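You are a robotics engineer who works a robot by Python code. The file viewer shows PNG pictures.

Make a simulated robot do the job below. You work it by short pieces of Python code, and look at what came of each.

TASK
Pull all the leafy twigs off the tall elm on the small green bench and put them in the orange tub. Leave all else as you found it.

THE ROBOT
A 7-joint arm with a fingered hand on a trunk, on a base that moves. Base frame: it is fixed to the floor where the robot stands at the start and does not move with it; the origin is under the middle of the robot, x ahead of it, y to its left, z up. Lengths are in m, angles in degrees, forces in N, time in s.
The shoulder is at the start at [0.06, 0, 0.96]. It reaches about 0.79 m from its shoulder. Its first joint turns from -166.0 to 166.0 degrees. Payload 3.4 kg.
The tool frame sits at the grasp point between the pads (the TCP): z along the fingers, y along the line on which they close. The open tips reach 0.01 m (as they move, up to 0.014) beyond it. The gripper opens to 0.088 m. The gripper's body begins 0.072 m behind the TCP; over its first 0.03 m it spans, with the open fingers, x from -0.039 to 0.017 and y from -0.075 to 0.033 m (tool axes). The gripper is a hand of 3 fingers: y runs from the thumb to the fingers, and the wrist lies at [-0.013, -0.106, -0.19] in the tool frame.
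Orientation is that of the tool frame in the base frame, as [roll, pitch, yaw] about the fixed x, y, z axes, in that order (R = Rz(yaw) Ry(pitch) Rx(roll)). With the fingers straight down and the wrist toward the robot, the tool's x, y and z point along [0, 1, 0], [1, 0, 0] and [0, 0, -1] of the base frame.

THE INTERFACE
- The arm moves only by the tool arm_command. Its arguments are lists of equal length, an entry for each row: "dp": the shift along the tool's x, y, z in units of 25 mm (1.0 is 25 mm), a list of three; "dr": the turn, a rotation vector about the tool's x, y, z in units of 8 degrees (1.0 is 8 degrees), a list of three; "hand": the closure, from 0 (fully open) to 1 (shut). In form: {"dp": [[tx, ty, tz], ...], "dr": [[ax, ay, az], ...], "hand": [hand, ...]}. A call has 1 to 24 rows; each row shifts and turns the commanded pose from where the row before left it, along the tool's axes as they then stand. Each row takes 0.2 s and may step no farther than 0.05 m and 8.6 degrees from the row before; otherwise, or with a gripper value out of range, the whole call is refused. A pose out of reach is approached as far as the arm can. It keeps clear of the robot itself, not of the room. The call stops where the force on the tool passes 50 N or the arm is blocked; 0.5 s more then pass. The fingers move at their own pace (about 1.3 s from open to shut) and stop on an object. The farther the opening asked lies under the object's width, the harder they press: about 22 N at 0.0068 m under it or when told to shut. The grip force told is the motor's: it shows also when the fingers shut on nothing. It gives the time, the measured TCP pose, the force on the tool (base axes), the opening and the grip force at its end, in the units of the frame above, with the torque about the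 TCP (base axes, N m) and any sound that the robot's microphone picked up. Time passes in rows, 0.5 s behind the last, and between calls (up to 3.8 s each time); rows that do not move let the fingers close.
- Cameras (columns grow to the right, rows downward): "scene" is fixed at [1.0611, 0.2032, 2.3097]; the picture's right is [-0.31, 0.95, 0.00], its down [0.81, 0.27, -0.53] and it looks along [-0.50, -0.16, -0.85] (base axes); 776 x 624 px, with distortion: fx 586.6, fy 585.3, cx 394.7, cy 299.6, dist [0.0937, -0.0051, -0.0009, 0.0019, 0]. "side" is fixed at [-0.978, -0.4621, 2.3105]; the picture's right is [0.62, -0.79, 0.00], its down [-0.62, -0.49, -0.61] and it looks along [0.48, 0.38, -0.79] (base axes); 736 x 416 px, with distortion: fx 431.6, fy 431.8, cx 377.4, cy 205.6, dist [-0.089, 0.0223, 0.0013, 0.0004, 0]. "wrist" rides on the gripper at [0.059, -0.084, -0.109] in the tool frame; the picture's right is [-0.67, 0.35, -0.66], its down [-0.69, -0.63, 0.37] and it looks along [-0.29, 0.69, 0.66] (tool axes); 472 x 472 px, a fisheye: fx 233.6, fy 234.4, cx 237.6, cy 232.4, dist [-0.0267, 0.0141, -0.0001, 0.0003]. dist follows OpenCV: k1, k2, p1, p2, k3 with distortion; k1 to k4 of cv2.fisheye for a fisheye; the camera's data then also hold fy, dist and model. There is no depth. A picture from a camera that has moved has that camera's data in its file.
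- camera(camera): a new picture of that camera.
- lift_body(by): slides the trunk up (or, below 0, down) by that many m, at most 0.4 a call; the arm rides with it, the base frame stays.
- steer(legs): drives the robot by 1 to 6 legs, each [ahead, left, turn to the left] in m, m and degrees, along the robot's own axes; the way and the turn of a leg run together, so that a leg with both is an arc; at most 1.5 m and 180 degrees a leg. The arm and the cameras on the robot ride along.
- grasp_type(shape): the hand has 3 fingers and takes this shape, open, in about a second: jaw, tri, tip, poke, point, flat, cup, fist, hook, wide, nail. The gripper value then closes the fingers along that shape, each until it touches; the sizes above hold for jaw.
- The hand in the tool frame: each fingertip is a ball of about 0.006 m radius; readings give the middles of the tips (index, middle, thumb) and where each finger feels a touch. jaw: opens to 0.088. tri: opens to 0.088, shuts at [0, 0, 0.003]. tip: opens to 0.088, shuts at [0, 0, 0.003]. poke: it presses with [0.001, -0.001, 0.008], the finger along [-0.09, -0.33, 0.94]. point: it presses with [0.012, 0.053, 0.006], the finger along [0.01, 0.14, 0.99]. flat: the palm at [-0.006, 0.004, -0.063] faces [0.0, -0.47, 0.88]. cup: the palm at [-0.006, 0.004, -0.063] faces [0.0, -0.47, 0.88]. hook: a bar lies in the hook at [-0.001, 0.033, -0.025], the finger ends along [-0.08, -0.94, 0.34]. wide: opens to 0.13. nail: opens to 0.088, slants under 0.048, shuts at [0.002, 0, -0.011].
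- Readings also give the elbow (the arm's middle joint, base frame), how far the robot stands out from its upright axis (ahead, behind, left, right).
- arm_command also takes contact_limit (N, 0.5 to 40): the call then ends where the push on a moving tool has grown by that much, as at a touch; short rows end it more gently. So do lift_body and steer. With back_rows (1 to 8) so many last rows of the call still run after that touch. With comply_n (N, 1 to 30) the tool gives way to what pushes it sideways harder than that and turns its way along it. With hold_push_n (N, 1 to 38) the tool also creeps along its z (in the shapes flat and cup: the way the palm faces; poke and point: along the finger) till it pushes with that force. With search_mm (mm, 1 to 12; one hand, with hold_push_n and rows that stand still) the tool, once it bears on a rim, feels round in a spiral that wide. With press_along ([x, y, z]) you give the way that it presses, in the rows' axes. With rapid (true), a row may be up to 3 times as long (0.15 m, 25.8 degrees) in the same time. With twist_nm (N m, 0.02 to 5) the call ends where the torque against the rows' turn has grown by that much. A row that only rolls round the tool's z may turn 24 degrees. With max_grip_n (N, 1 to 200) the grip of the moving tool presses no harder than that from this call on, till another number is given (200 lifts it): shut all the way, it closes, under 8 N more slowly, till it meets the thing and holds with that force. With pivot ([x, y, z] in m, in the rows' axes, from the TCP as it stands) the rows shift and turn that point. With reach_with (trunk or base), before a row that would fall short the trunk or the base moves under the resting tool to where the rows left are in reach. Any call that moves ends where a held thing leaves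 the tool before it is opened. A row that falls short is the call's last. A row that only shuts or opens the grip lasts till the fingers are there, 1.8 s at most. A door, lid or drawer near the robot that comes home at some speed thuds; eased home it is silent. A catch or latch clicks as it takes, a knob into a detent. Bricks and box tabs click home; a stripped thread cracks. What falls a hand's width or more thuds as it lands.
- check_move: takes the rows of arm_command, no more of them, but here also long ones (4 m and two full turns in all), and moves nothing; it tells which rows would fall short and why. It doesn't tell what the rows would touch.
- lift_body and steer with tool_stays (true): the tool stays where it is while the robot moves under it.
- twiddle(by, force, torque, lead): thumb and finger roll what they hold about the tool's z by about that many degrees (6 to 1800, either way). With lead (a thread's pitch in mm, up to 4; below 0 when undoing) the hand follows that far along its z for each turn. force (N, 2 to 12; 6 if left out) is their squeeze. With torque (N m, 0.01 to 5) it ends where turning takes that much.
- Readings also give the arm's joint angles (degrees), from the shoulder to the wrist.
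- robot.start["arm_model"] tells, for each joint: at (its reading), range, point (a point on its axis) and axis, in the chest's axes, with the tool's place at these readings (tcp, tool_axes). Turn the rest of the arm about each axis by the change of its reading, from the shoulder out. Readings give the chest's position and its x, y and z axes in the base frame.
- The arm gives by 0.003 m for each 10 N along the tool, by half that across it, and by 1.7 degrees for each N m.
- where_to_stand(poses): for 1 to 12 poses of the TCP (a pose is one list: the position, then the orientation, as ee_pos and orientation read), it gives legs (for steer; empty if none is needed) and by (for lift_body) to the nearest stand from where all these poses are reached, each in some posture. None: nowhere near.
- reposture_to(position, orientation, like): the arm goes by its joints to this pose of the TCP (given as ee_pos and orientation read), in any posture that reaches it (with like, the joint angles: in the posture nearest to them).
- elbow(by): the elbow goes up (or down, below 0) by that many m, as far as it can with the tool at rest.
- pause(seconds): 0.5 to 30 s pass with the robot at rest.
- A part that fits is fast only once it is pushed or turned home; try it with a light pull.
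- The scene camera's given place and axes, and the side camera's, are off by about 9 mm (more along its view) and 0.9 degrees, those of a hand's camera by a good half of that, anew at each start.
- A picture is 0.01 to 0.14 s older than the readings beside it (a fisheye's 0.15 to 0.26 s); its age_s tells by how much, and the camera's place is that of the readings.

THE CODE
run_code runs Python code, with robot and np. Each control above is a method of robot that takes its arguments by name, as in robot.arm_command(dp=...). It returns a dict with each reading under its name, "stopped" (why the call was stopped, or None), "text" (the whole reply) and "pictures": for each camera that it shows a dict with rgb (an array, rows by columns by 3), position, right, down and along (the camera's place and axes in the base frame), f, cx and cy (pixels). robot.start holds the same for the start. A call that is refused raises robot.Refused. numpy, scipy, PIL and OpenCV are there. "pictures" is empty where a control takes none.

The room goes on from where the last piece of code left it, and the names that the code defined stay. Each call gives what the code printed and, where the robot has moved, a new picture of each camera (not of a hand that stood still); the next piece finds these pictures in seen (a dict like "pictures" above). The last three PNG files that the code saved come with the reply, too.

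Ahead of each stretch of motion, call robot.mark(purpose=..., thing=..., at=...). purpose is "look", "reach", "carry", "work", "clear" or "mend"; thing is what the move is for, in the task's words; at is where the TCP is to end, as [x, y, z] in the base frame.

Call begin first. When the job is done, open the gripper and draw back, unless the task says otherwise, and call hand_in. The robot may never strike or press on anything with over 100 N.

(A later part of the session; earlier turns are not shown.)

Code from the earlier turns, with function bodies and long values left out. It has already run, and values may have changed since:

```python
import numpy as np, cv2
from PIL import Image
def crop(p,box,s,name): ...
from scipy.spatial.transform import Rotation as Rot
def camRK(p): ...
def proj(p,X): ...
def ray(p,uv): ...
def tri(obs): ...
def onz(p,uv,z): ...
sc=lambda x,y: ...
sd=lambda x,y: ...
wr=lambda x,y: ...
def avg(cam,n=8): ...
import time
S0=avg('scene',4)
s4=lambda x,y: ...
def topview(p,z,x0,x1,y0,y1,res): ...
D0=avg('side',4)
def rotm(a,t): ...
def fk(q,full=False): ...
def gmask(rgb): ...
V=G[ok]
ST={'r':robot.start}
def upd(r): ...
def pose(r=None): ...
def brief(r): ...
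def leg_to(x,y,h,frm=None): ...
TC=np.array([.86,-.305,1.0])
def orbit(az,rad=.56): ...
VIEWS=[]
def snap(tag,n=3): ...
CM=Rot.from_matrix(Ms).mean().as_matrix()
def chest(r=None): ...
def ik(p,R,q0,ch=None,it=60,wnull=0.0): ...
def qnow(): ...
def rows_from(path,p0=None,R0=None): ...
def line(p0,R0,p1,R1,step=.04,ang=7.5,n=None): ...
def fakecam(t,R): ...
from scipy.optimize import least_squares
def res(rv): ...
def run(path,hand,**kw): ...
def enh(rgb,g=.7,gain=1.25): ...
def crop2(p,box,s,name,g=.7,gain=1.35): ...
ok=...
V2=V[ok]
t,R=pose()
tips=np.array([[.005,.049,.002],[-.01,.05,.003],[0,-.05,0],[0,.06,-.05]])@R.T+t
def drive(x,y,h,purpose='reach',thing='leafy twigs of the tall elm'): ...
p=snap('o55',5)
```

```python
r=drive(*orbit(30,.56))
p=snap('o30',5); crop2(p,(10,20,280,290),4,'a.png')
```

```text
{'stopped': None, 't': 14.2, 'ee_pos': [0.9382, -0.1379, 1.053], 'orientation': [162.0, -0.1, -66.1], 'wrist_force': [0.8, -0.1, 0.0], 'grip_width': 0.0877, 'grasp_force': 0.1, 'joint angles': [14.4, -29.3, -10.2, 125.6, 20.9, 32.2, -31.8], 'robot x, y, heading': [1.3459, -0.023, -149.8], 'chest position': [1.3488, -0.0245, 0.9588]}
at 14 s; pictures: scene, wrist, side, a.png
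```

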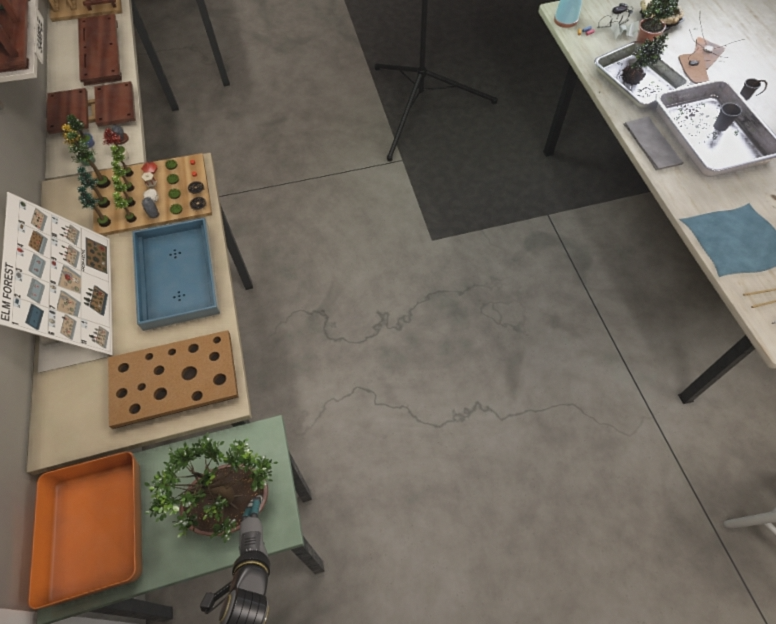

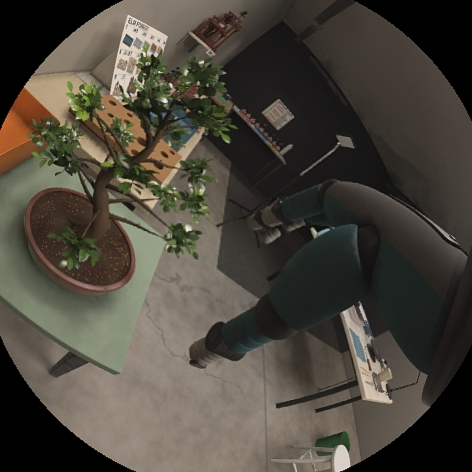

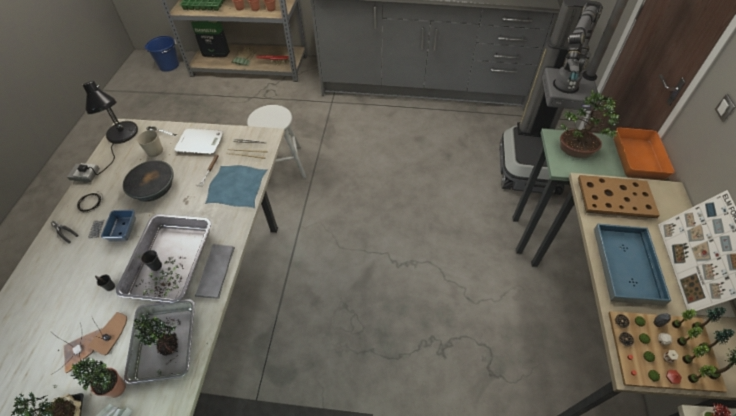

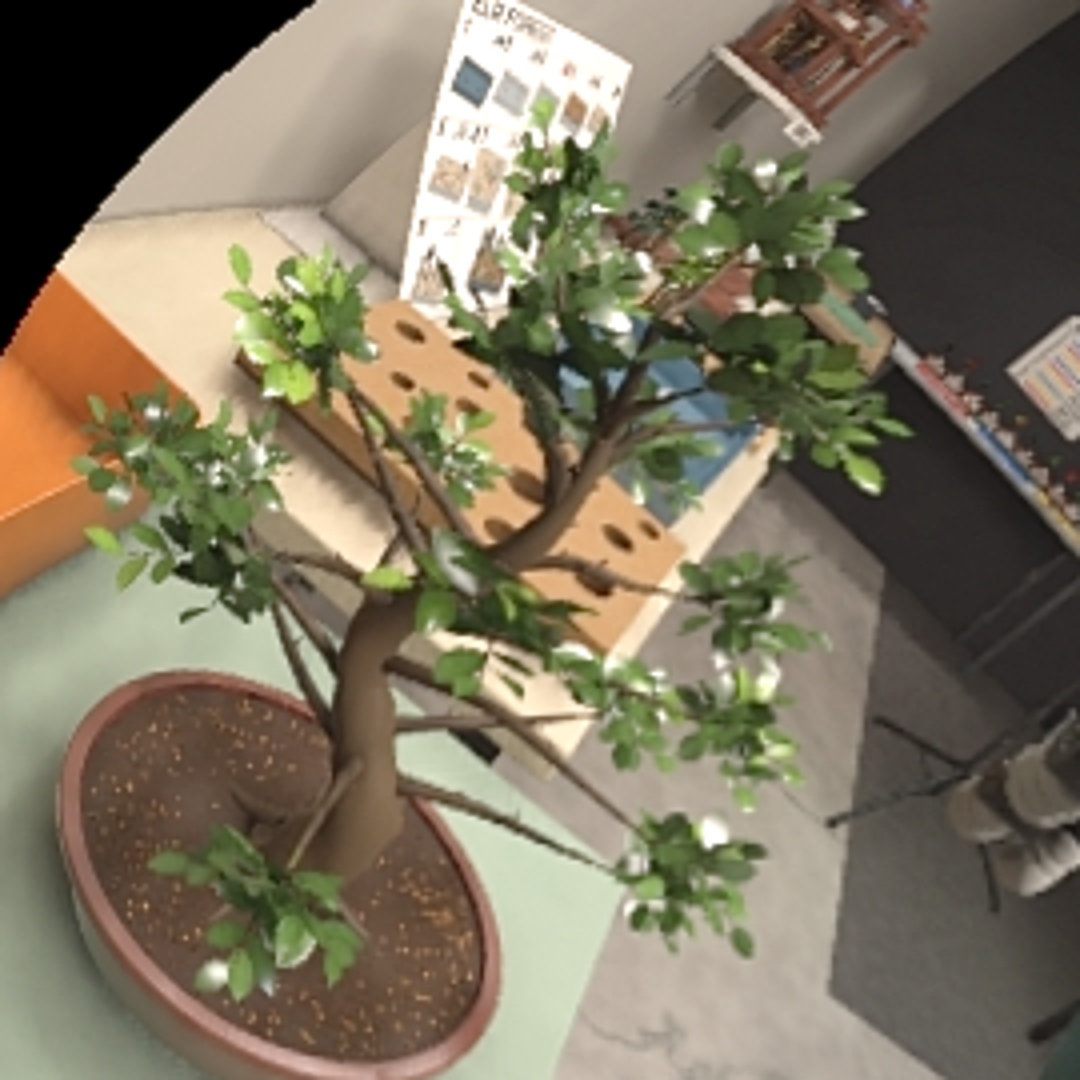

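```python
def rays(p,uv):
    R,K=camRK(p); uv=np.atleast_2d(np.array(uv,float))
    if p['model']=='fisheye':
        x=(uv[:,0]-K[0,2])/K[0,0]; y=(uv[:,1]-K[1,2])/K[1,1]; td=np.hypot(x,y)+1e-12; k=p['dist']; th=td.copy()
        for _ in range(20): th=td/(1+k[0]*th**2+k[1]*th**4+k[2]*th**6+k[3]*th**8)
        d=np.c_[np.sin(th)*x/td,np.sin(th)*y/td,np.cos(th)]
    else:
        n=cv2.undistortPoints(uv.reshape(-1,1,2),K,np.array(p['dist'],float)).reshape(-1,2); d=np.c_[n,np.ones(len(n))]
    d=d@R; return d/np.linalg.norm(d,axis=1)[:,None]
HM=np.zeros((472,472),np.uint8)
cv2.circle(HM,(237,232),255,255,-1)
cv2.fillPoly(HM,[np.array([(184,345),(210,318),(262,292),(280,258),(300,238),(255,248),(242,222),(275,195),(325,174),(365,182),(425,205),(472,238),(472,420),(420,412),(395,350),(368,302),(335,325),(290,340),(240,365),(195,373)],np.int32)],0)
def ortho(p,o,a,b,na,nb,res,mask=False):
    I,J=np.meshgrid(np.arange(nb),np.arange(na),indexing='ij')
    X=o+J.reshape(-1,1)*res*a+I.reshape(-1,1)*res*b
    uv=proj(p,X).astype(np.float32).reshape(nb,na,2)
    im=cv2.remap(p['rgb'],uv[...,0],uv[...,1],cv2.INTER_CUBIC)
    if mask:
        m=HM if p['model']=='fisheye' else np.full(p['rgb'].shape[:2],255,np.uint8)
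        return im,cv2.remap(m,uv[...,0],uv[...,1],cv2.INTER_NEAREST),uv
    return im
Uv=np.array([.835,.55,0]);Uv/=np.linalg.norm(Uv);Vv=np.array([Uv[1],-Uv[0],0]);O=np.array([.611,-.272,0])
ALL=VIEWS+[S0,D0]
ims=[ortho(p,O-.5*Uv-.03*Vv+[0,0,.845],Vv,Uv,450,600,.0015) for p in ALL]
Image.fromarray(np.vstack([np.hstack(ims[:3]),np.hstack(ims[3:6]),np.hstack(ims[6:9])])).save('a.png')
```

```text
at 14 s; pictures: a.png
```

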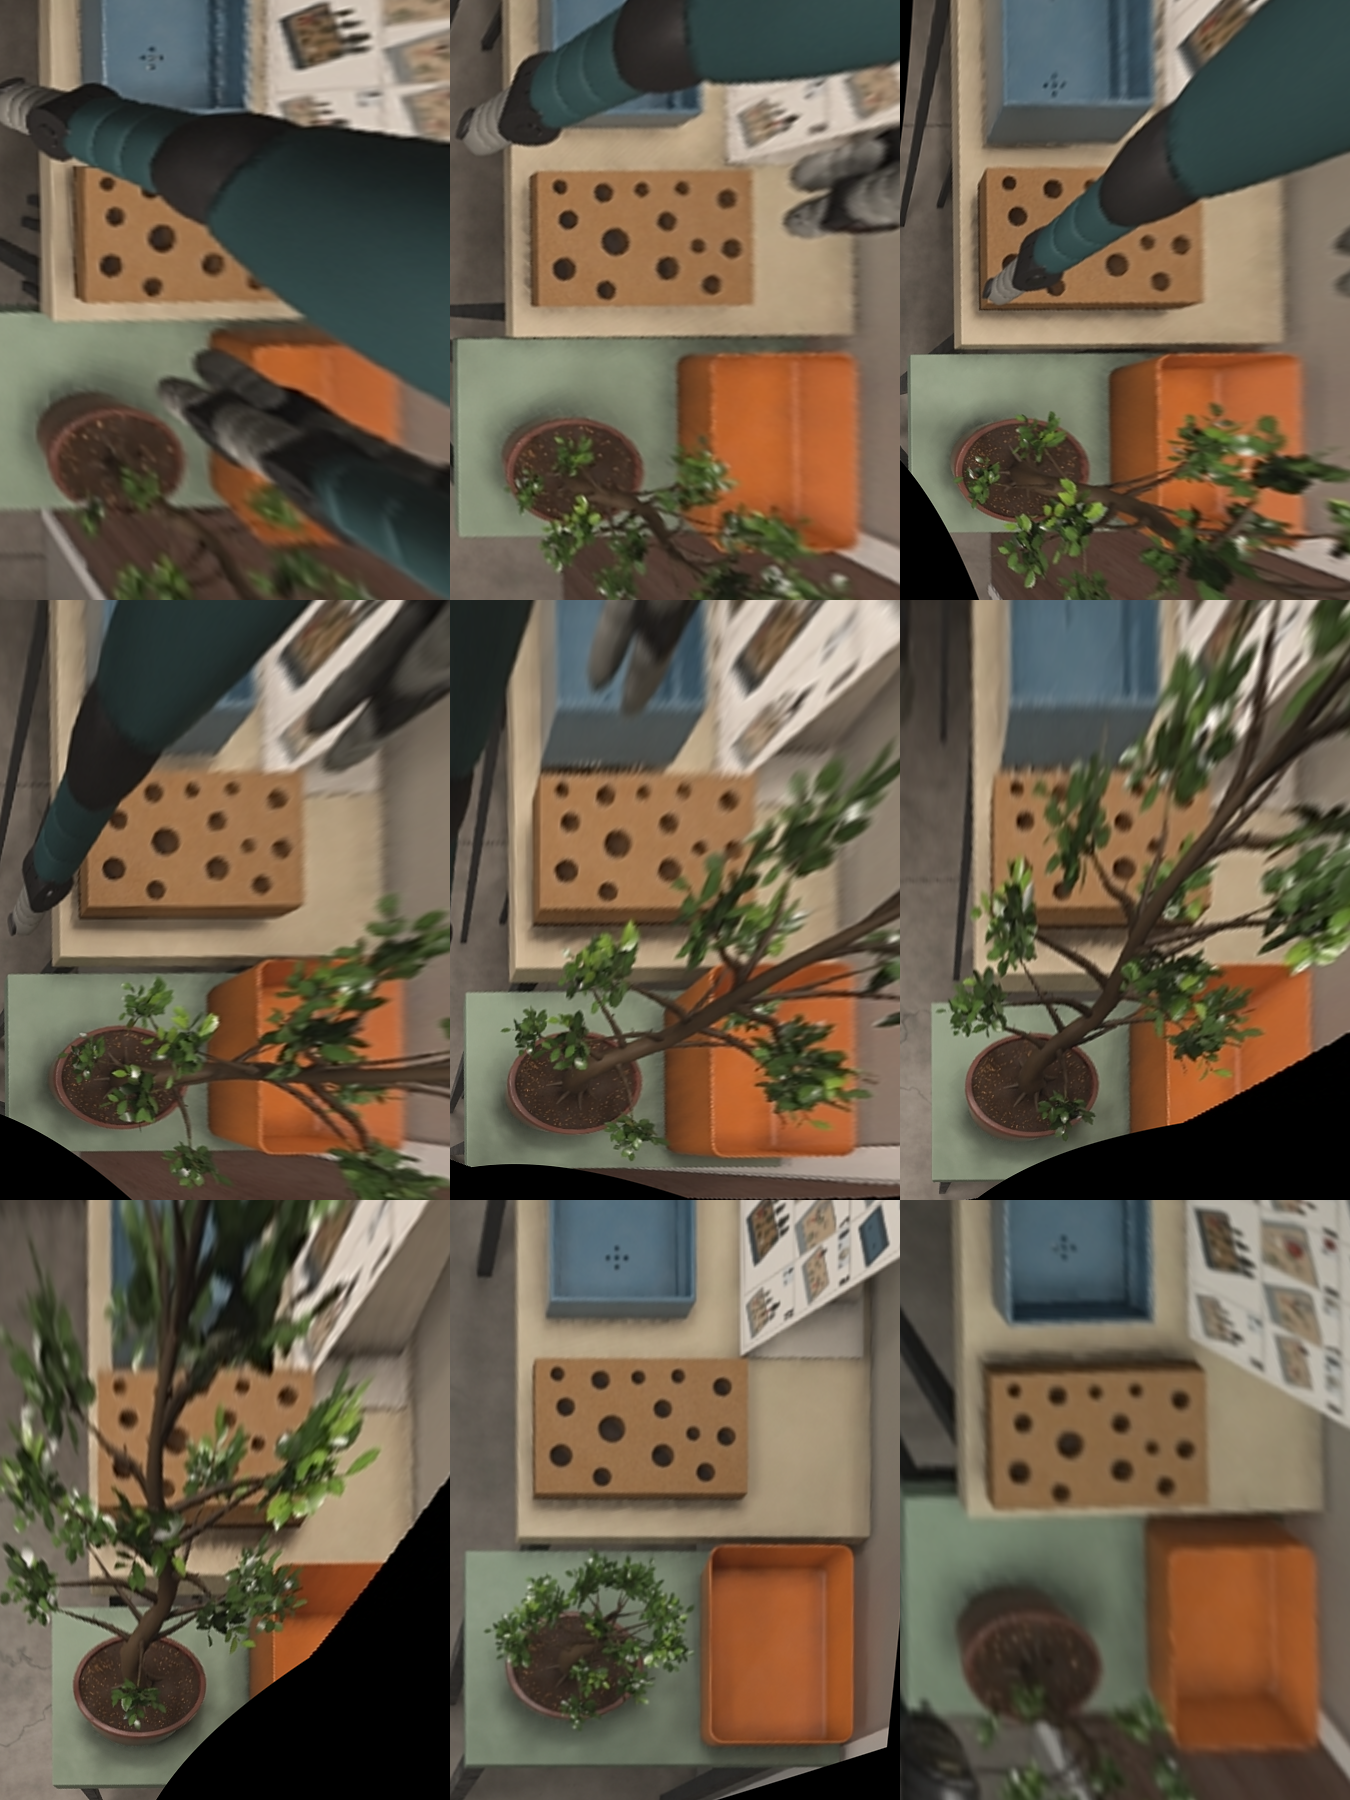

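```python
def gray(im): return cv2.GaussianBlur(cv2.cvtColor(im,cv2.COLOR_RGB2GRAY).astype(np.float32),(0,0),1.0)
def match_patch(X,a,b,ref,views,half,search,res,thr,hp=None):
    def get(p,h):
        im,m,uv=ortho(p,X-h*res*a-h*res*b,a,b,2*h+1,2*h+1,res,True); g=gray(im)
        if hp: g=g-cv2.GaussianBlur(g,(0,0),hp)
        return g,m
    T,m=get(views[ref],half)
    if m.min()==0: return {}
    out={ref:proj(views[ref],X)[0]}
    for i,p in enumerate(views):
        if i==ref: continue
        I,m=get(p,half+search)
        c=cv2.matchTemplate(I,T,cv2.TM_CCOEFF_NORMED); _,mx,_,(x,y)=cv2.minMaxLoc(c)
        if mx<thr or x in(0,2*search) or y in(0,2*search) or m[y:y+2*half+1,x:x+2*half+1].min()==0: continue
        dx=.5*(c[y,x-1]-c[y,x+1])/(c[y,x-1]-2*c[y,x]+c[y,x+1]); dy=.5*(c[y-1,x]-c[y+1,x])/(c[y-1,x]-2*c[y,x]+c[y+1,x])
        out[i]=proj(p,X+(x+dx-search)*res*a+(y+dy-search)*res*b)[0]
    return out
TR=[]
o_=O-.5*Uv-.03*Vv+[0,0,.845]
holes=[(557,1374),(600,1380),(638,1377),(678,1376),(722,1387),(565,1407),(663,1408),(610,1428),(693,1433),(726,1436),(560,1455),(662,1455),(601,1476),(705,1472)]
for hx,hy in holes:
    X=o_+(hx-450)*.0015*Vv+(hy-1200)*.0015*Uv
    t=match_patch(X,Vv,Uv,7,ALL,22,26,.001,.9); TR.append(t)
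print([sorted(t) for t in TR])
ims=[ortho(p,O+.09*Uv+.02*Vv+[0,0,.838],Vv,Uv,500,400,.0005) for p in ALL[1:7]]
Image.fromarray(enh(np.vstack([np.hstack(ims[:3]),np.hstack(ims[3:6])]))).save('a.png')
```

```text
[[1, 2, 4, 5, 6, 7], [1, 4, 7, 8], [1, 3, 4, 7, 8], [1, 3, 4, 6, 7, 8], [1, 3, 4, 6, 7, 8], [1, 4, 5, 6, 7, 8], [1, 3, 4, 5, 7, 8], [0, 1, 3, 4, 7, 8], [1, 3, 4, 6, 7, 8], [1, 2, 3, 7, 8], [0, 1, 4, 7], [1, 3, 4, 5, 7, 8], [0, 1, 3, 4, 7, 8], [1, 2, 3, 7, 8]]
at 14 s; pictures: a.png
```

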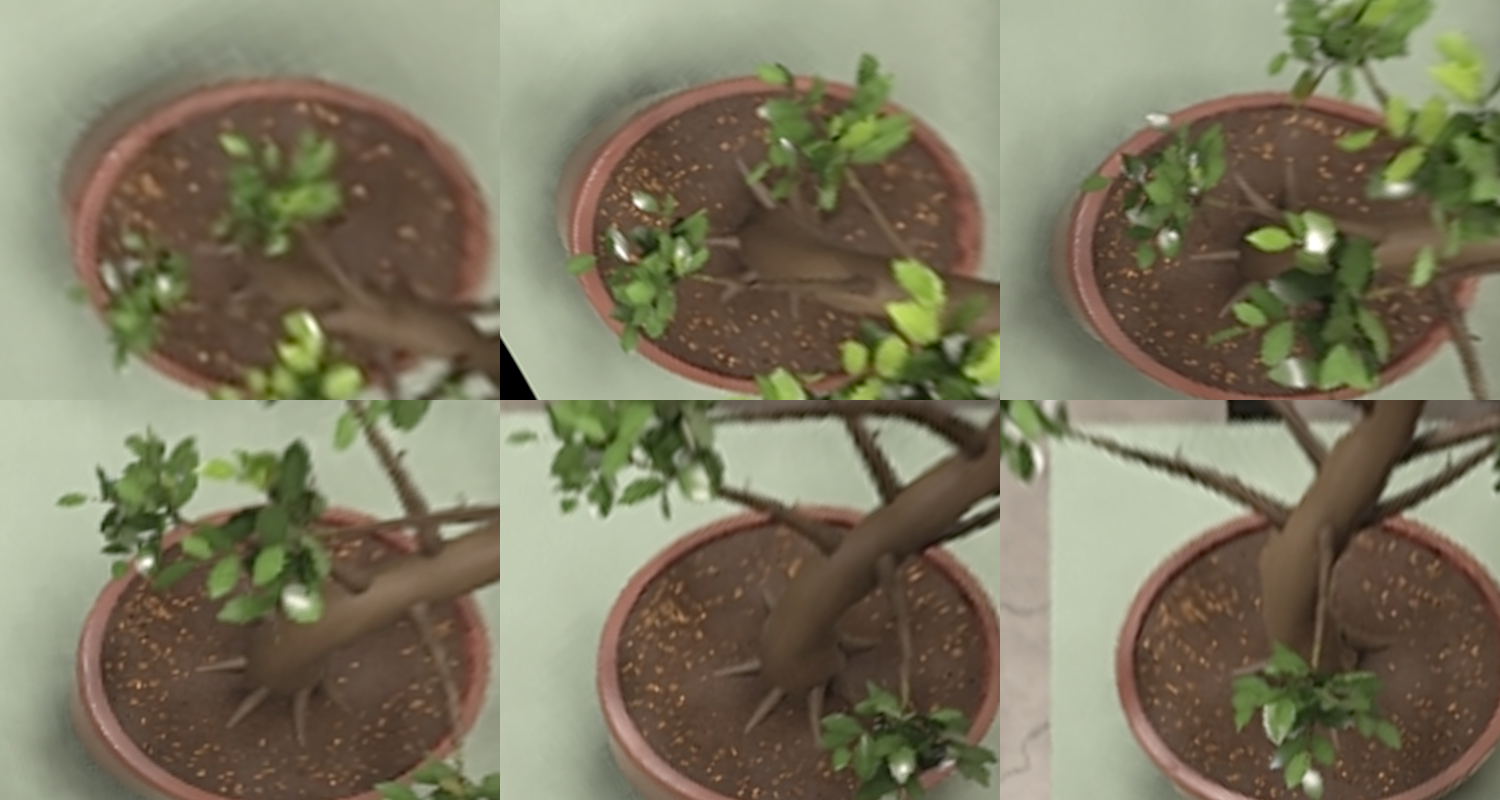

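```python
TR2=[]
for ref in (4,5,2,6):
  for du in np.arange(-.06,.061,.02):
    for dv in np.arange(-.08,.081,.02):
        if (du/.062)**2+(dv/.082)**2>1 : continue
        X=O+(.09+.127+du)*Uv+(.02+.143+dv)*Vv+[0,0,.838]
        def gsoil(p):
            q=dict(p); a=p['rgb'].astype(float); s=np.clip((a[...,0]-a[...,2]-10)*3,0,255); s[a[...,1]>a[...,0]*.9]=20; q['rgb']=np.repeat(s[...,None],3,2).astype(np.uint8); return q
        if 'SV' not in globals(): SV=[gsoil(p) for p in VIEWS]
        t=match_patch(X,Vv,Uv,ref,SV,20,26,.0006,.62,hp=5)
        if len(t)>=3: TR2.append(t)
print(len(TR2),[sorted(t) for t in TR2])
c4=lambda x,y:np.array((10+x/4-.375,20+y/4-.375))  # crop pixel -> image pixel (approx)
def corner(i,uv,w=3):
    g=cv2.cvtColor(ALL[i]['rgb'],cv2.COLOR_RGB2GRAY); c=np.float32([[uv]])
    cv2.cornerSubPix(g,c,(w,w),(-1,-1),(3,40,.01)); return c[0,0].astype(float)
MAN={'c1':{0:wr(25,708),1:(103.5,266),2:(107,390),4:(177,321),5:(171.5,272),6:(166,240),7:s4(1045,62),8:sd(128,642)},
 'c2':{0:wr(60,238),1:(47,168),5:(54,374),6:(119,372),7:s4(1132,575),8:sd(75,360)},
 'tb':{0:wr(195,728),1:(131,249),2:(139,351),4:c4(675,1030),7:sc(648,25),8:sd(248,622)},
 'poster':{4:c4(940,367),5:c4(855,258),6:c4(632,70),7:(7.5,192)},
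 'sw1':{1:(298,89),2:(306,101),3:c4(985,115)},
 'sw2':{1:(314,108),2:(326,124),3:c4(1058,192)},
 'sw3':{1:(294,121),2:(305,141),3:c4(972,260),4:c4(760,67)},
}
tiles=[]
for k,t in MAN.items():
    for i,uv in t.items():
        c=np.array(uv,float); M=np.float32([[8,0,80-8*c[0]],[0,8,80-8*c[1]]])
        im=cv2.warpAffine(enh(ALL[i]['rgb']),M,(160,160),flags=cv2.INTER_CUBIC); cv2.circle(im,(80,80),2,(255,0,0),-1); cv2.putText(im,f'{k} {i}',(2,14),0,.5,(255,255,0)); tiles.append(im)
while len(tiles)%8: tiles.append(np.zeros_like(tiles[0]))
Image.fromarray(np.vstack([np.hstack(tiles[i:i+8]) for i in range(0,len(tiles),8)])).save('a.png')
```

```text
22 [[2, 3, 4, 5], [1, 4, 5], [3, 4, 5], [3, 4, 5], [2, 4, 5], [1, 3, 4, 5, 6], [4, 5, 6], [3, 4, 5, 6], [4, 5, 6], [3, 4, 5, 6], [3, 4, 5, 6], [3, 4, 5, 6], [4, 5, 6], [1, 2, 6], [1, 2, 3, 4, 6], [2, 3, 4], [2, 3, 4, 5], [2, 3, 4, 5, 6], [3, 4, 5, 6], [1, 5, 6], [0, 5, 6], [3, 5, 6]]
at 14 s; pictures: a.png
```

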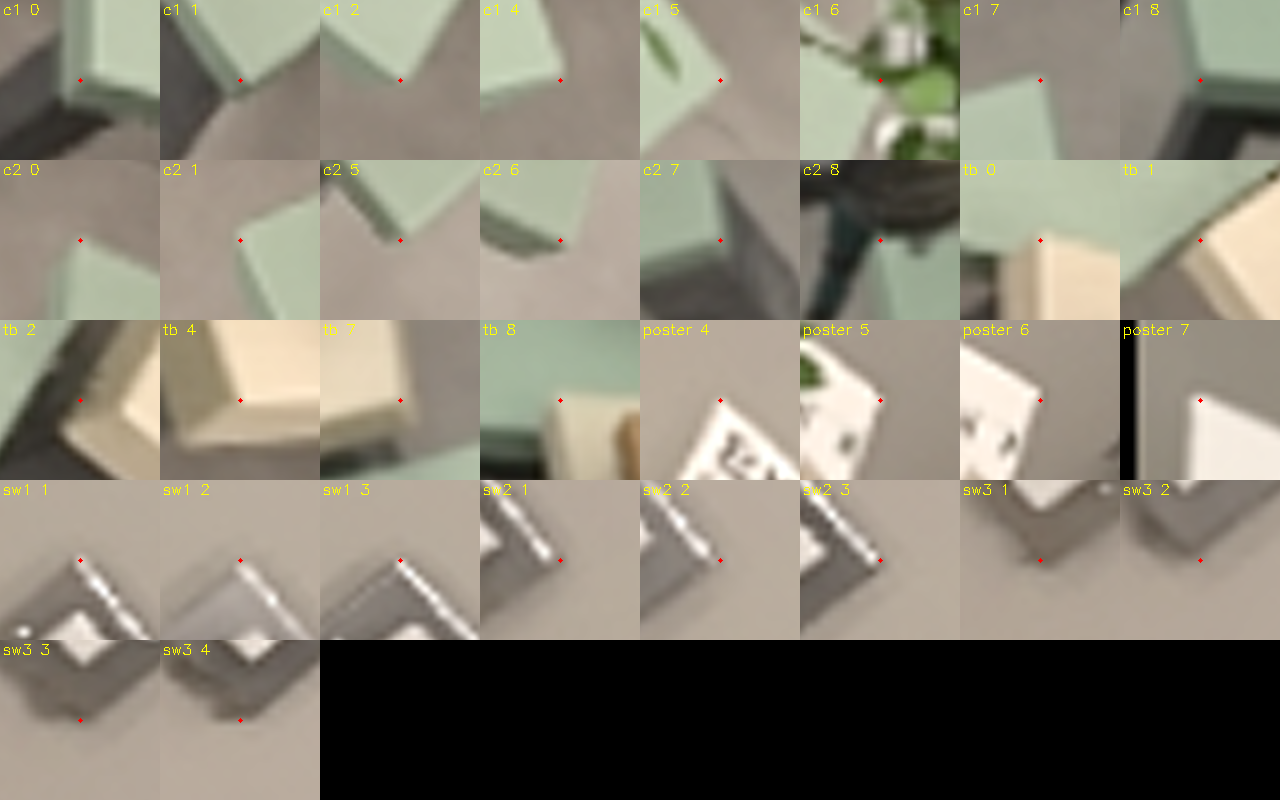

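```python
adj={('c1',0):(12,4),('c1',1):(4,8),('c1',2):(1,3),('c1',4):(4,-4),('c1',5):(8,-3),('c1',6):(0,3),('c1',7):(2,-8),('c2',0):(2,-4),('c2',1):(-2,-6),('c2',6):(10,6),('c2',7):(6,3),('tb',0):(0,-8),('tb',2):(40,12),('tb',4):(-3,4),('tb',7):(2,0),('tb',8):(-2,-8),('poster',6):(3,-6),('poster',7):(-6,-6),('sw2',1):(-7,0),('sw2',2):(-5,0),('sw2',3):(3,3)}
TR3=[]
for k,t in MAN.items():
    if k=='sw3': continue
    TR3.append({i:np.array(uv,float)+np.array(adj.get((k,i),(0,0)))/8 for i,uv in t.items() if (k,i)!=('poster',4)})
def cam_corr(p,mount=None,dv=None):
    q=dict(p); R,_=camRK(p); pos=np.array(p['position'],float)
    if mount is not None:
        Rt=R.T@CM   # tool axes in base
        pos=pos+Rt@mount[3:]; R=Rot.from_rotvec(mount[:3]).as_matrix()@R
    if dv is not None:
        pos=pos+dv[3:]; R=Rot.from_rotvec(dv[:3]).as_matrix()@R
    q.update(position=pos,right=R[0],down=R[1],along=R[2]); return q
def BA(views,tracks,sig,m0=np.zeros(6),verbose=True):
    nv=len(views)
    X0=np.array([tri([(views[i],uv) for i,uv in t.items()])[0] for t in tracks])
    obs=[(np.array([k for k,t in enumerate(tracks) if i in t],int),np.array([t[i] for t in tracks if i in t])) for i in range(nv)]
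    def cams(x): return [cam_corr(p,x[:6] if p['model']=='fisheye' else None,x[6+6*i:12+6*i]) for i,p in enumerate(views)]
    def f(x):
        cs=cams(x); X=x[6+6*nv:].reshape(-1,3); r=[]
        for i,(idx,uv) in enumerate(obs):
            if len(idx): 
                e=((proj(cs[i],X[idx])-uv)/sig[idx,None]).ravel(); r.append(np.sign(e)*np.sqrt(2*np.log1p(e**2/2)))
        r.append(x[:3]/np.radians(.5)); r.append(x[3:6]/.004)
        for i,p in enumerate(views):
            a,b=(np.radians(.12),.0009) if p['model']=='fisheye' else (np.radians(.9),.01)
            r.append(x[6+6*i:9+6*i]/a); r.append(x[9+6*i:12+6*i]/b)
        return np.concatenate(r)
    x=np.r_[m0,np.zeros(6*nv),X0.ravel()]
    s0=sig.copy()
    for k in (6,1):
        sig=s0*k; s=least_squares(f,x,x_scale=.003,max_nfev=40); x=s.x
    cs=cams(x); X=x[6+6*nv:].reshape(-1,3)
    if verbose:
        cov=np.linalg.pinv(s.jac.T@s.jac); sd_=np.sqrt(np.diag(cov))
        print('mount deg',np.degrees(x[:3]),'mm',x[3:6]*1000,'sd',np.degrees(sd_[:3]),sd_[3:6]*1000)
        for i,(idx,uv) in enumerate(obs):
            e=np.linalg.norm(proj(cs[i],X[idx])-uv,axis=1); print(i,len(idx),'med %.2f max %.1f'%(np.median(e),e.max()),np.degrees(x[6+6*i:9+6*i]).round(2),(x[9+6*i:12+6*i]*1000).round(1))
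    return x,cs,X
TRK=TR+TR2+TR3; sig=np.r_[np.full(len(TR),.3),np.full(len(TR2),.3),np.full(len(TR3),.5)]
t=time.time(); xb,CS,XB=BA(ALL,TRK,sig); print(time.time()-t)
print(XB[:14,2],XB[14:36,2],XB[36:])
```

```text
mount deg [ 0.4473 -0.4028  0.0088] mm [-0.5962  7.7979  6.4532] sd [0.1515 0.1393 0.1416] [1.2282 1.8816 3.0766]
0 7 med 0.29 max 0.6 [-0.01 -0.03  0.09] [ 0.2 -0.1  0.2]
1 24 med 0.10 max 4.8 [0.05 0.06 0.04] [-0.5  0.4  0.1]
2 14 med 0.41 max 6.4 [-0.05  0.11  0.02] [-0.2  0.7 -1. ]
3 26 med 0.10 max 5.9 [ 0.02  0.01 -0.05] [ 0.3 -1.  -0.3]
4 32 med 0.14 max 3.7 [-0.04 -0.03 -0.06] [ 0.3 -0.8  0.3]
5 26 med 0.15 max 2.6 [ 0.02 -0.05 -0.04] [0.3 0.1 0.3]
6 23 med 0.22 max 9.9 [ 0.03 -0.1   0.  ] [-0.4  0.7  0.4]
7 18 med 0.09 max 0.5 [ 0.75 -0.06 -0.81] [ 4.9 -0.8  5.7]
8 15 med 0.06 max 0.7 [0.19 0.17 0.17] [-3.  -5.5  0.6]
6.401393413543701
[0.8438 0.8439 0.8439 0.8439 0.844  0.8441 0.8442 0.8441 0.8441 0.8439 0.8436 0.8441 0.8441 0.8441] [0.8334 0.8209 0.8266 0.8264 0.8261 0.8308 0.8275 0.8275 0.8263 0.8262 0.8258 0.8261 0.8262 0.8553 0.8278 0.8259 0.8264 0.8278 0.8391 0.83   0.8434
 0.8355] [[ 0.6247 -0.2755  0.7602]
 [ 0.9108 -0.0931  0.7604]
 [ 0.6614 -0.3442  0.8018]
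 [ 0.3393 -1.1334  1.0651]
 [ 1.0563 -0.7328  1.2366]
 [ 0.9841 -0.7754  1.2376]]
at 14 s; pictures: none, as the robot has not moved
```

```python
def toolcam(m):
    return cam_corr(fakecam(np.zeros(3),np.eye(3)),m)
FT=np.array(ST['r']['fingertips'])
def showtips(p,FT,ms,name,box=(175,190,315,385),s=6):
    im=np.array(Image.fromarray(enh(p['rgb'])).crop(box).resize(((box[2]-box[0])*s,(box[3]-box[1])*s),Image.BICUBIC))
    for m,col in zip(ms,[(255,0,0),(0,255,0),(0,0,255)]):
        c=toolcam(m)
        for f in FT:
            d=f-c['position']; d/=np.linalg.norm(d); a=np.cross(d,[0,0,1]);a/=np.linalg.norm(a);b=np.cross(d,a)
            ring=[f+.006*(np.cos(t)*a+np.sin(t)*b) for t in np.linspace(0,6.283,40)]
            uv=(proj(c,ring)-box[:2]+.5)*s; cv2.polylines(im,[uv.astype(np.int32)],True,col,1)
    Image.fromarray(im).save(name)
showtips(VIEWS[3],FT,[np.zeros(6),xb[:6]],'a.png')
showtips(VIEWS[1],FT,[np.zeros(6),xb[:6]],'b.png')
```

```text
at 14 s; pictures: a.png, b.png
```

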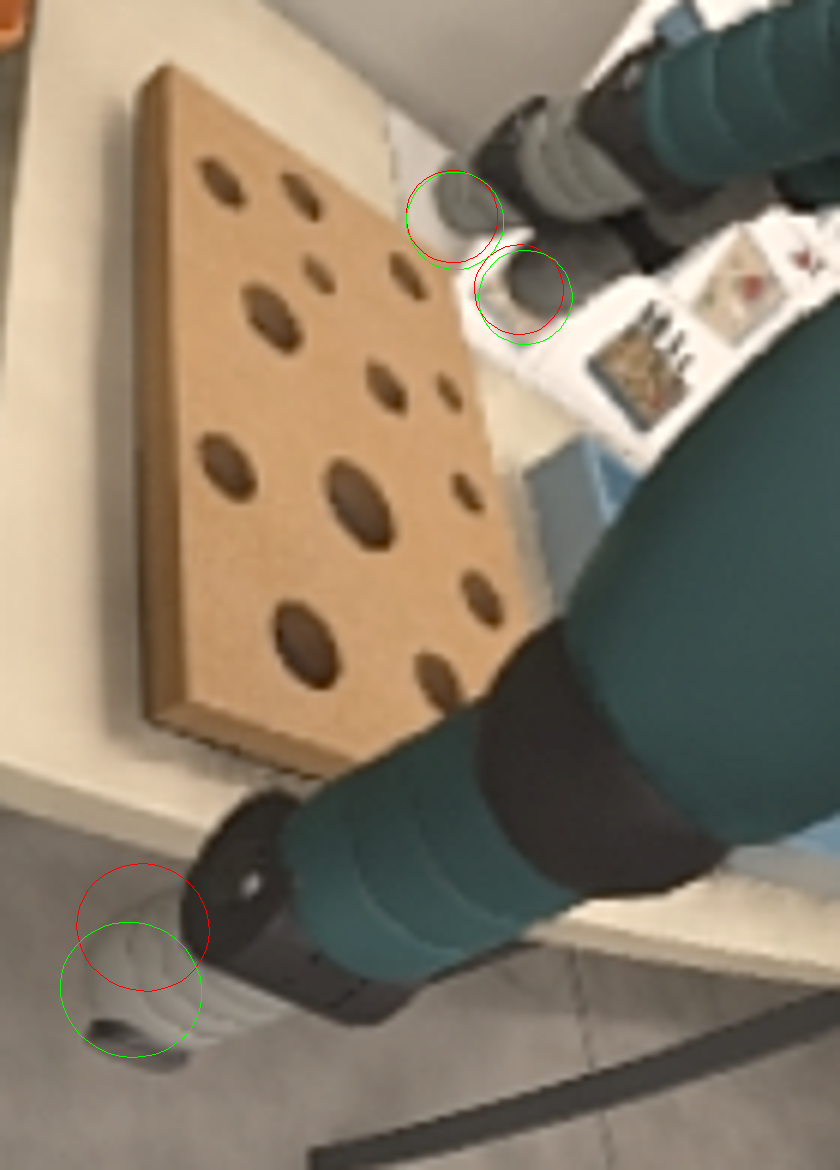

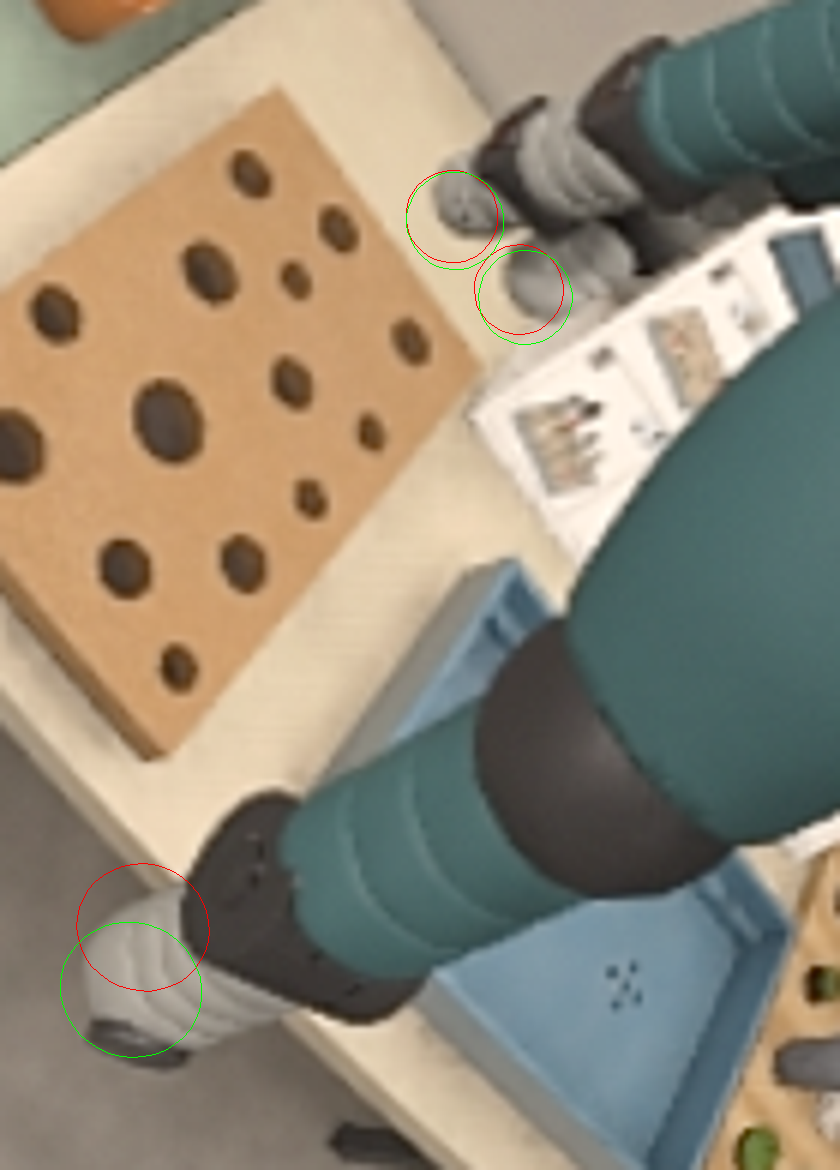

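```python
MOUNT=xb[:6].copy()
TC=np.array([.87,-.305,.975])
def virt(p,ctr=None,size=1200,span=.34,up=np.array([0,0,1.])):
    ctr=TC if ctr is None else np.array(ctr,float)
    o=np.array(p['position']); z=ctr-o; d=np.linalg.norm(z); z/=d; x=np.cross(z,up); x/=np.linalg.norm(x); y=np.cross(z,x)
    f=size*d/span
    I,J=np.meshgrid(np.arange(size),np.arange(size),indexing='ij')
    X=o+z+((J.reshape(-1,1)-size/2)*x+(I.reshape(-1,1)-size/2)*y)/f
    st=8
    Xs=X.reshape(size,size,3)
    if p['model']=='fisheye': uv=proj(p,X).astype(np.float32).reshape(size,size,2)
    else: uv=proj(p,X).astype(np.float32).reshape(size,size,2)
    return dict(position=o,right=x,down=y,along=z,f=f,fy=f,cx=size/2,cy=size/2,dist=np.zeros(5),model='radial',rgb=cv2.remap(p['rgb'],uv[...,0],uv[...,1],cv2.INTER_LANCZOS4))
def ticks(im,step=100):
    im=im.copy(); h,w=im.shape[:2]
    for x in range(0,w,step):
        cv2.putText(im,str(x),(x+2,12),0,.4,(0,255,255))
        for y in range(0,h,step): cv2.drawMarker(im,(x,y),(0,255,255),cv2.MARKER_CROSS,5)
    for y in range(0,h,step): cv2.putText(im,str(y),(2,y-2),0,.4,(0,255,255))
    return im
VV={i:virt(CS[i]) for i in range(1,8)}
for i,n in zip((4,5,6),'abc'): Image.fromarray(ticks(enh(VV[i]['rgb'],.62,1.35))).save(n+'.png')
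```

```text
at 14 s; pictures: a.png, b.png, c.png
```

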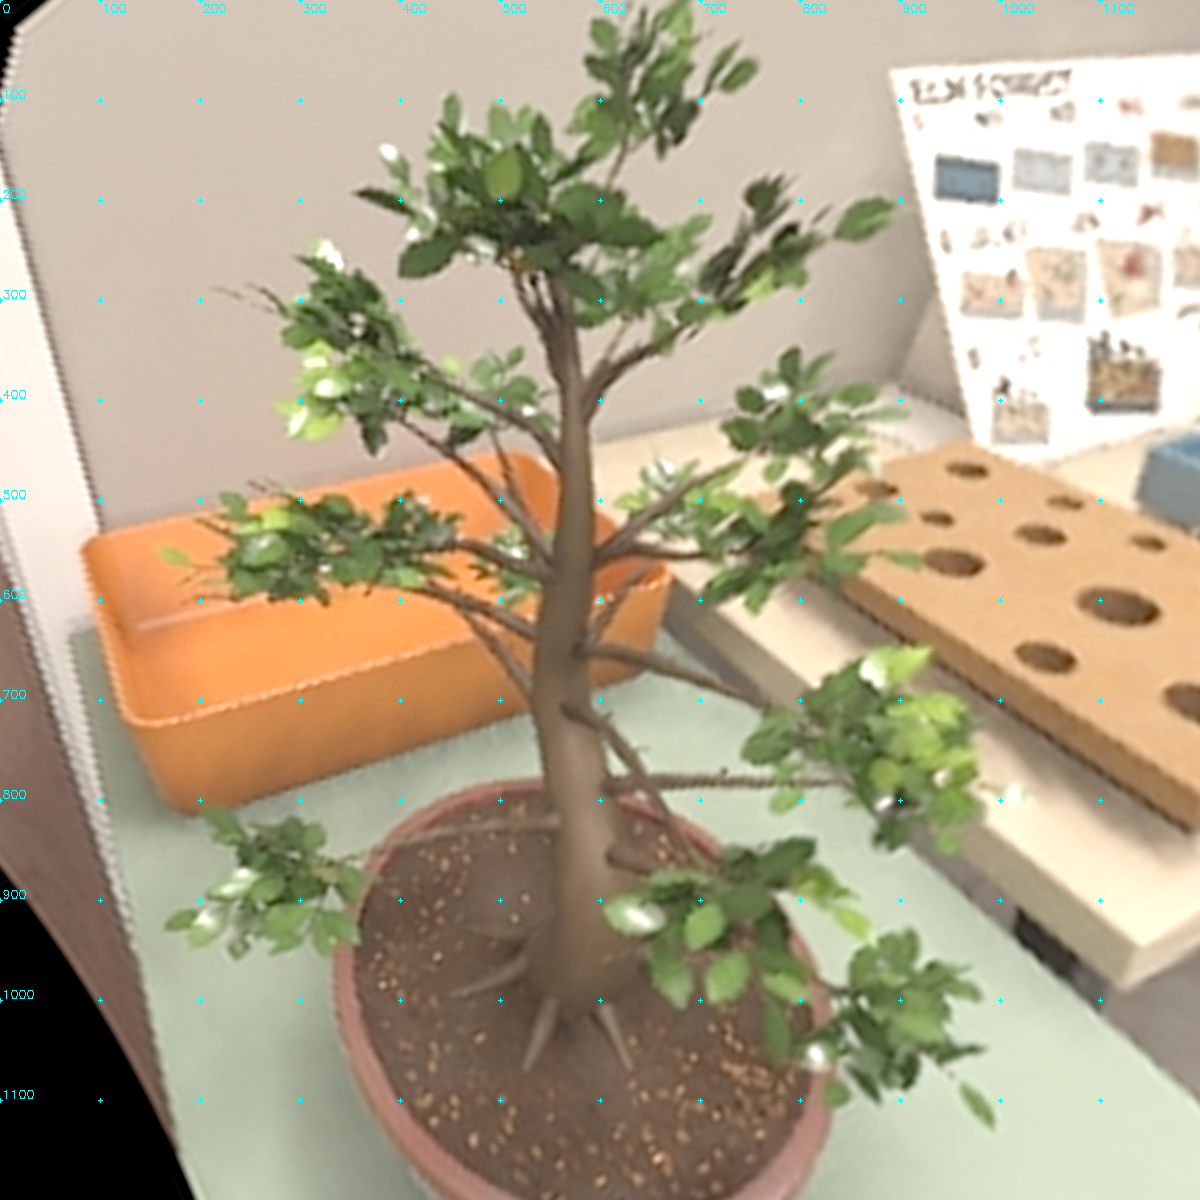

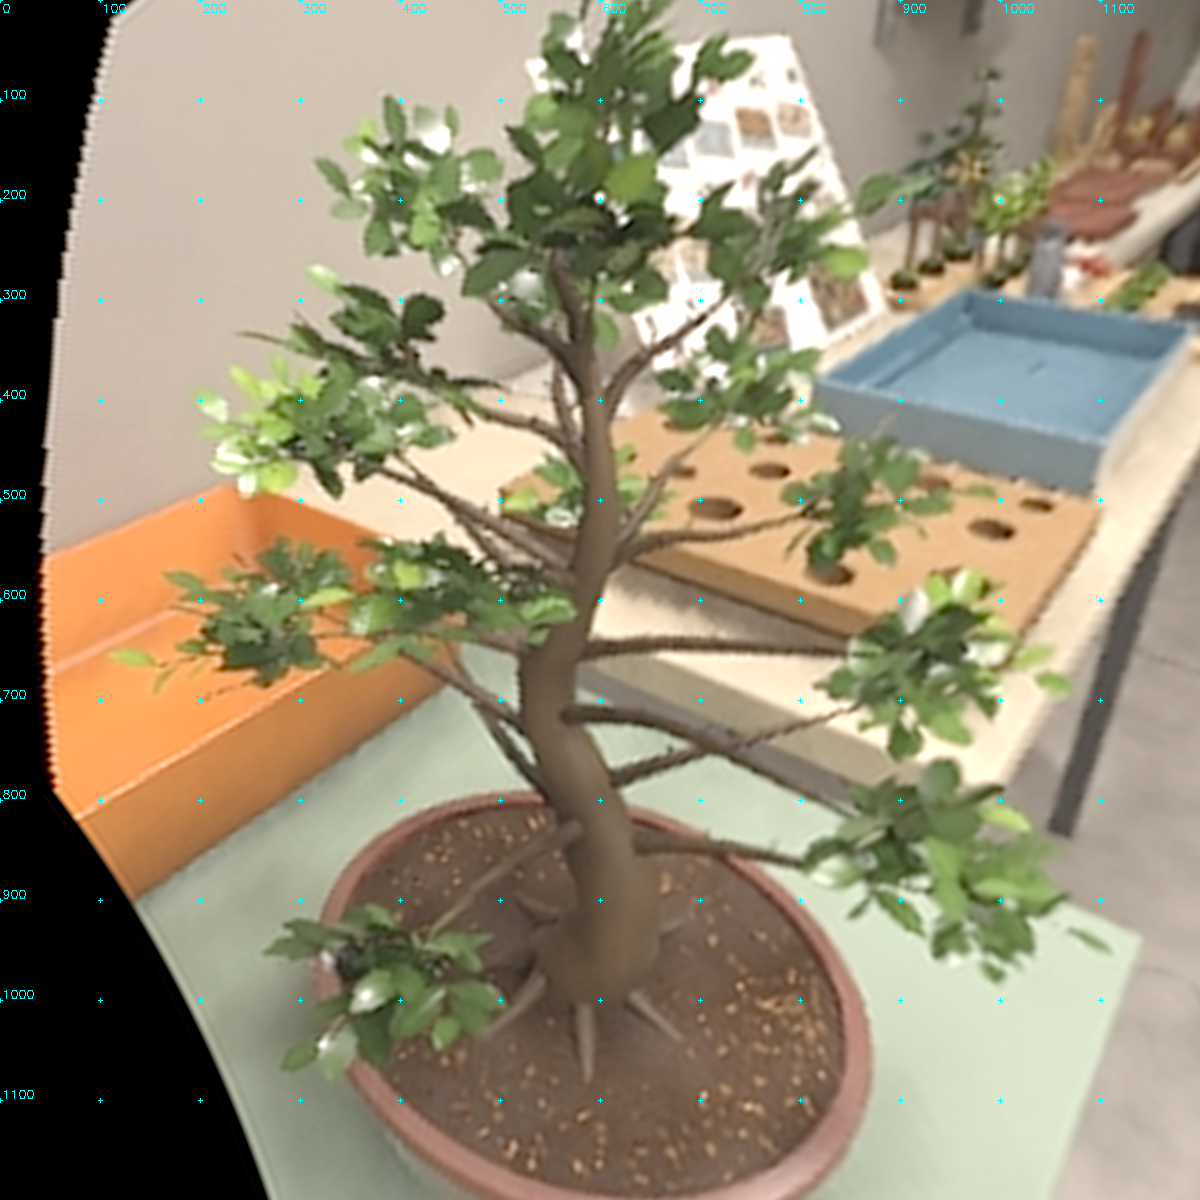

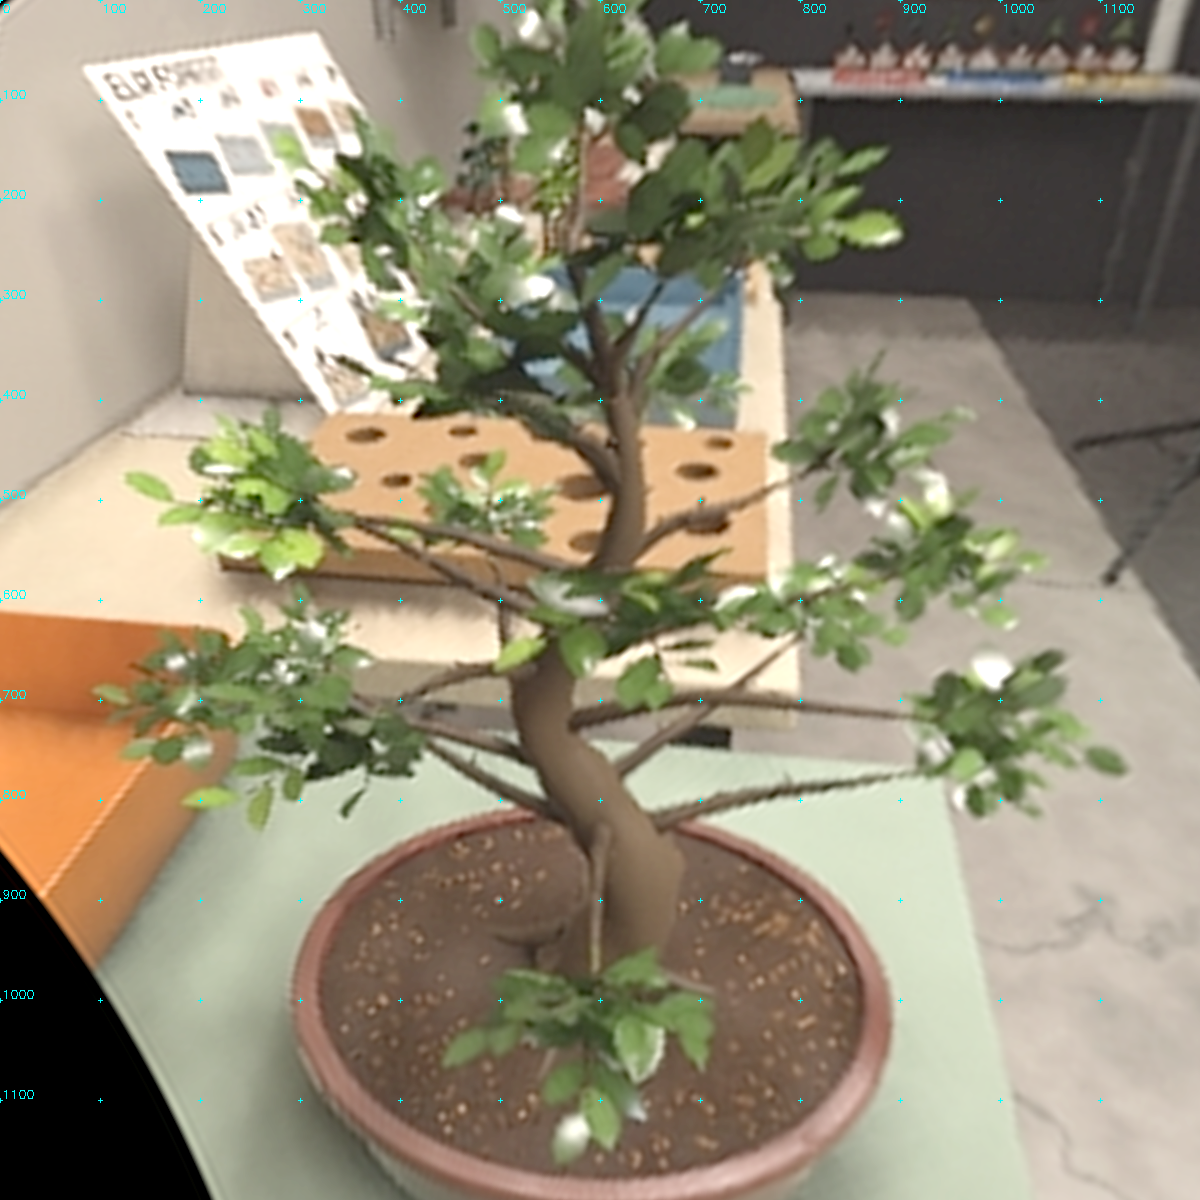

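```python
for i,n in zip((3,2,7),'abc'): Image.fromarray(ticks(enh(VV[i]['rgb'],.62,1.35))).save(n+'.png')
```

```text
at 14 s; pictures: a.png, b.png, c.png
```

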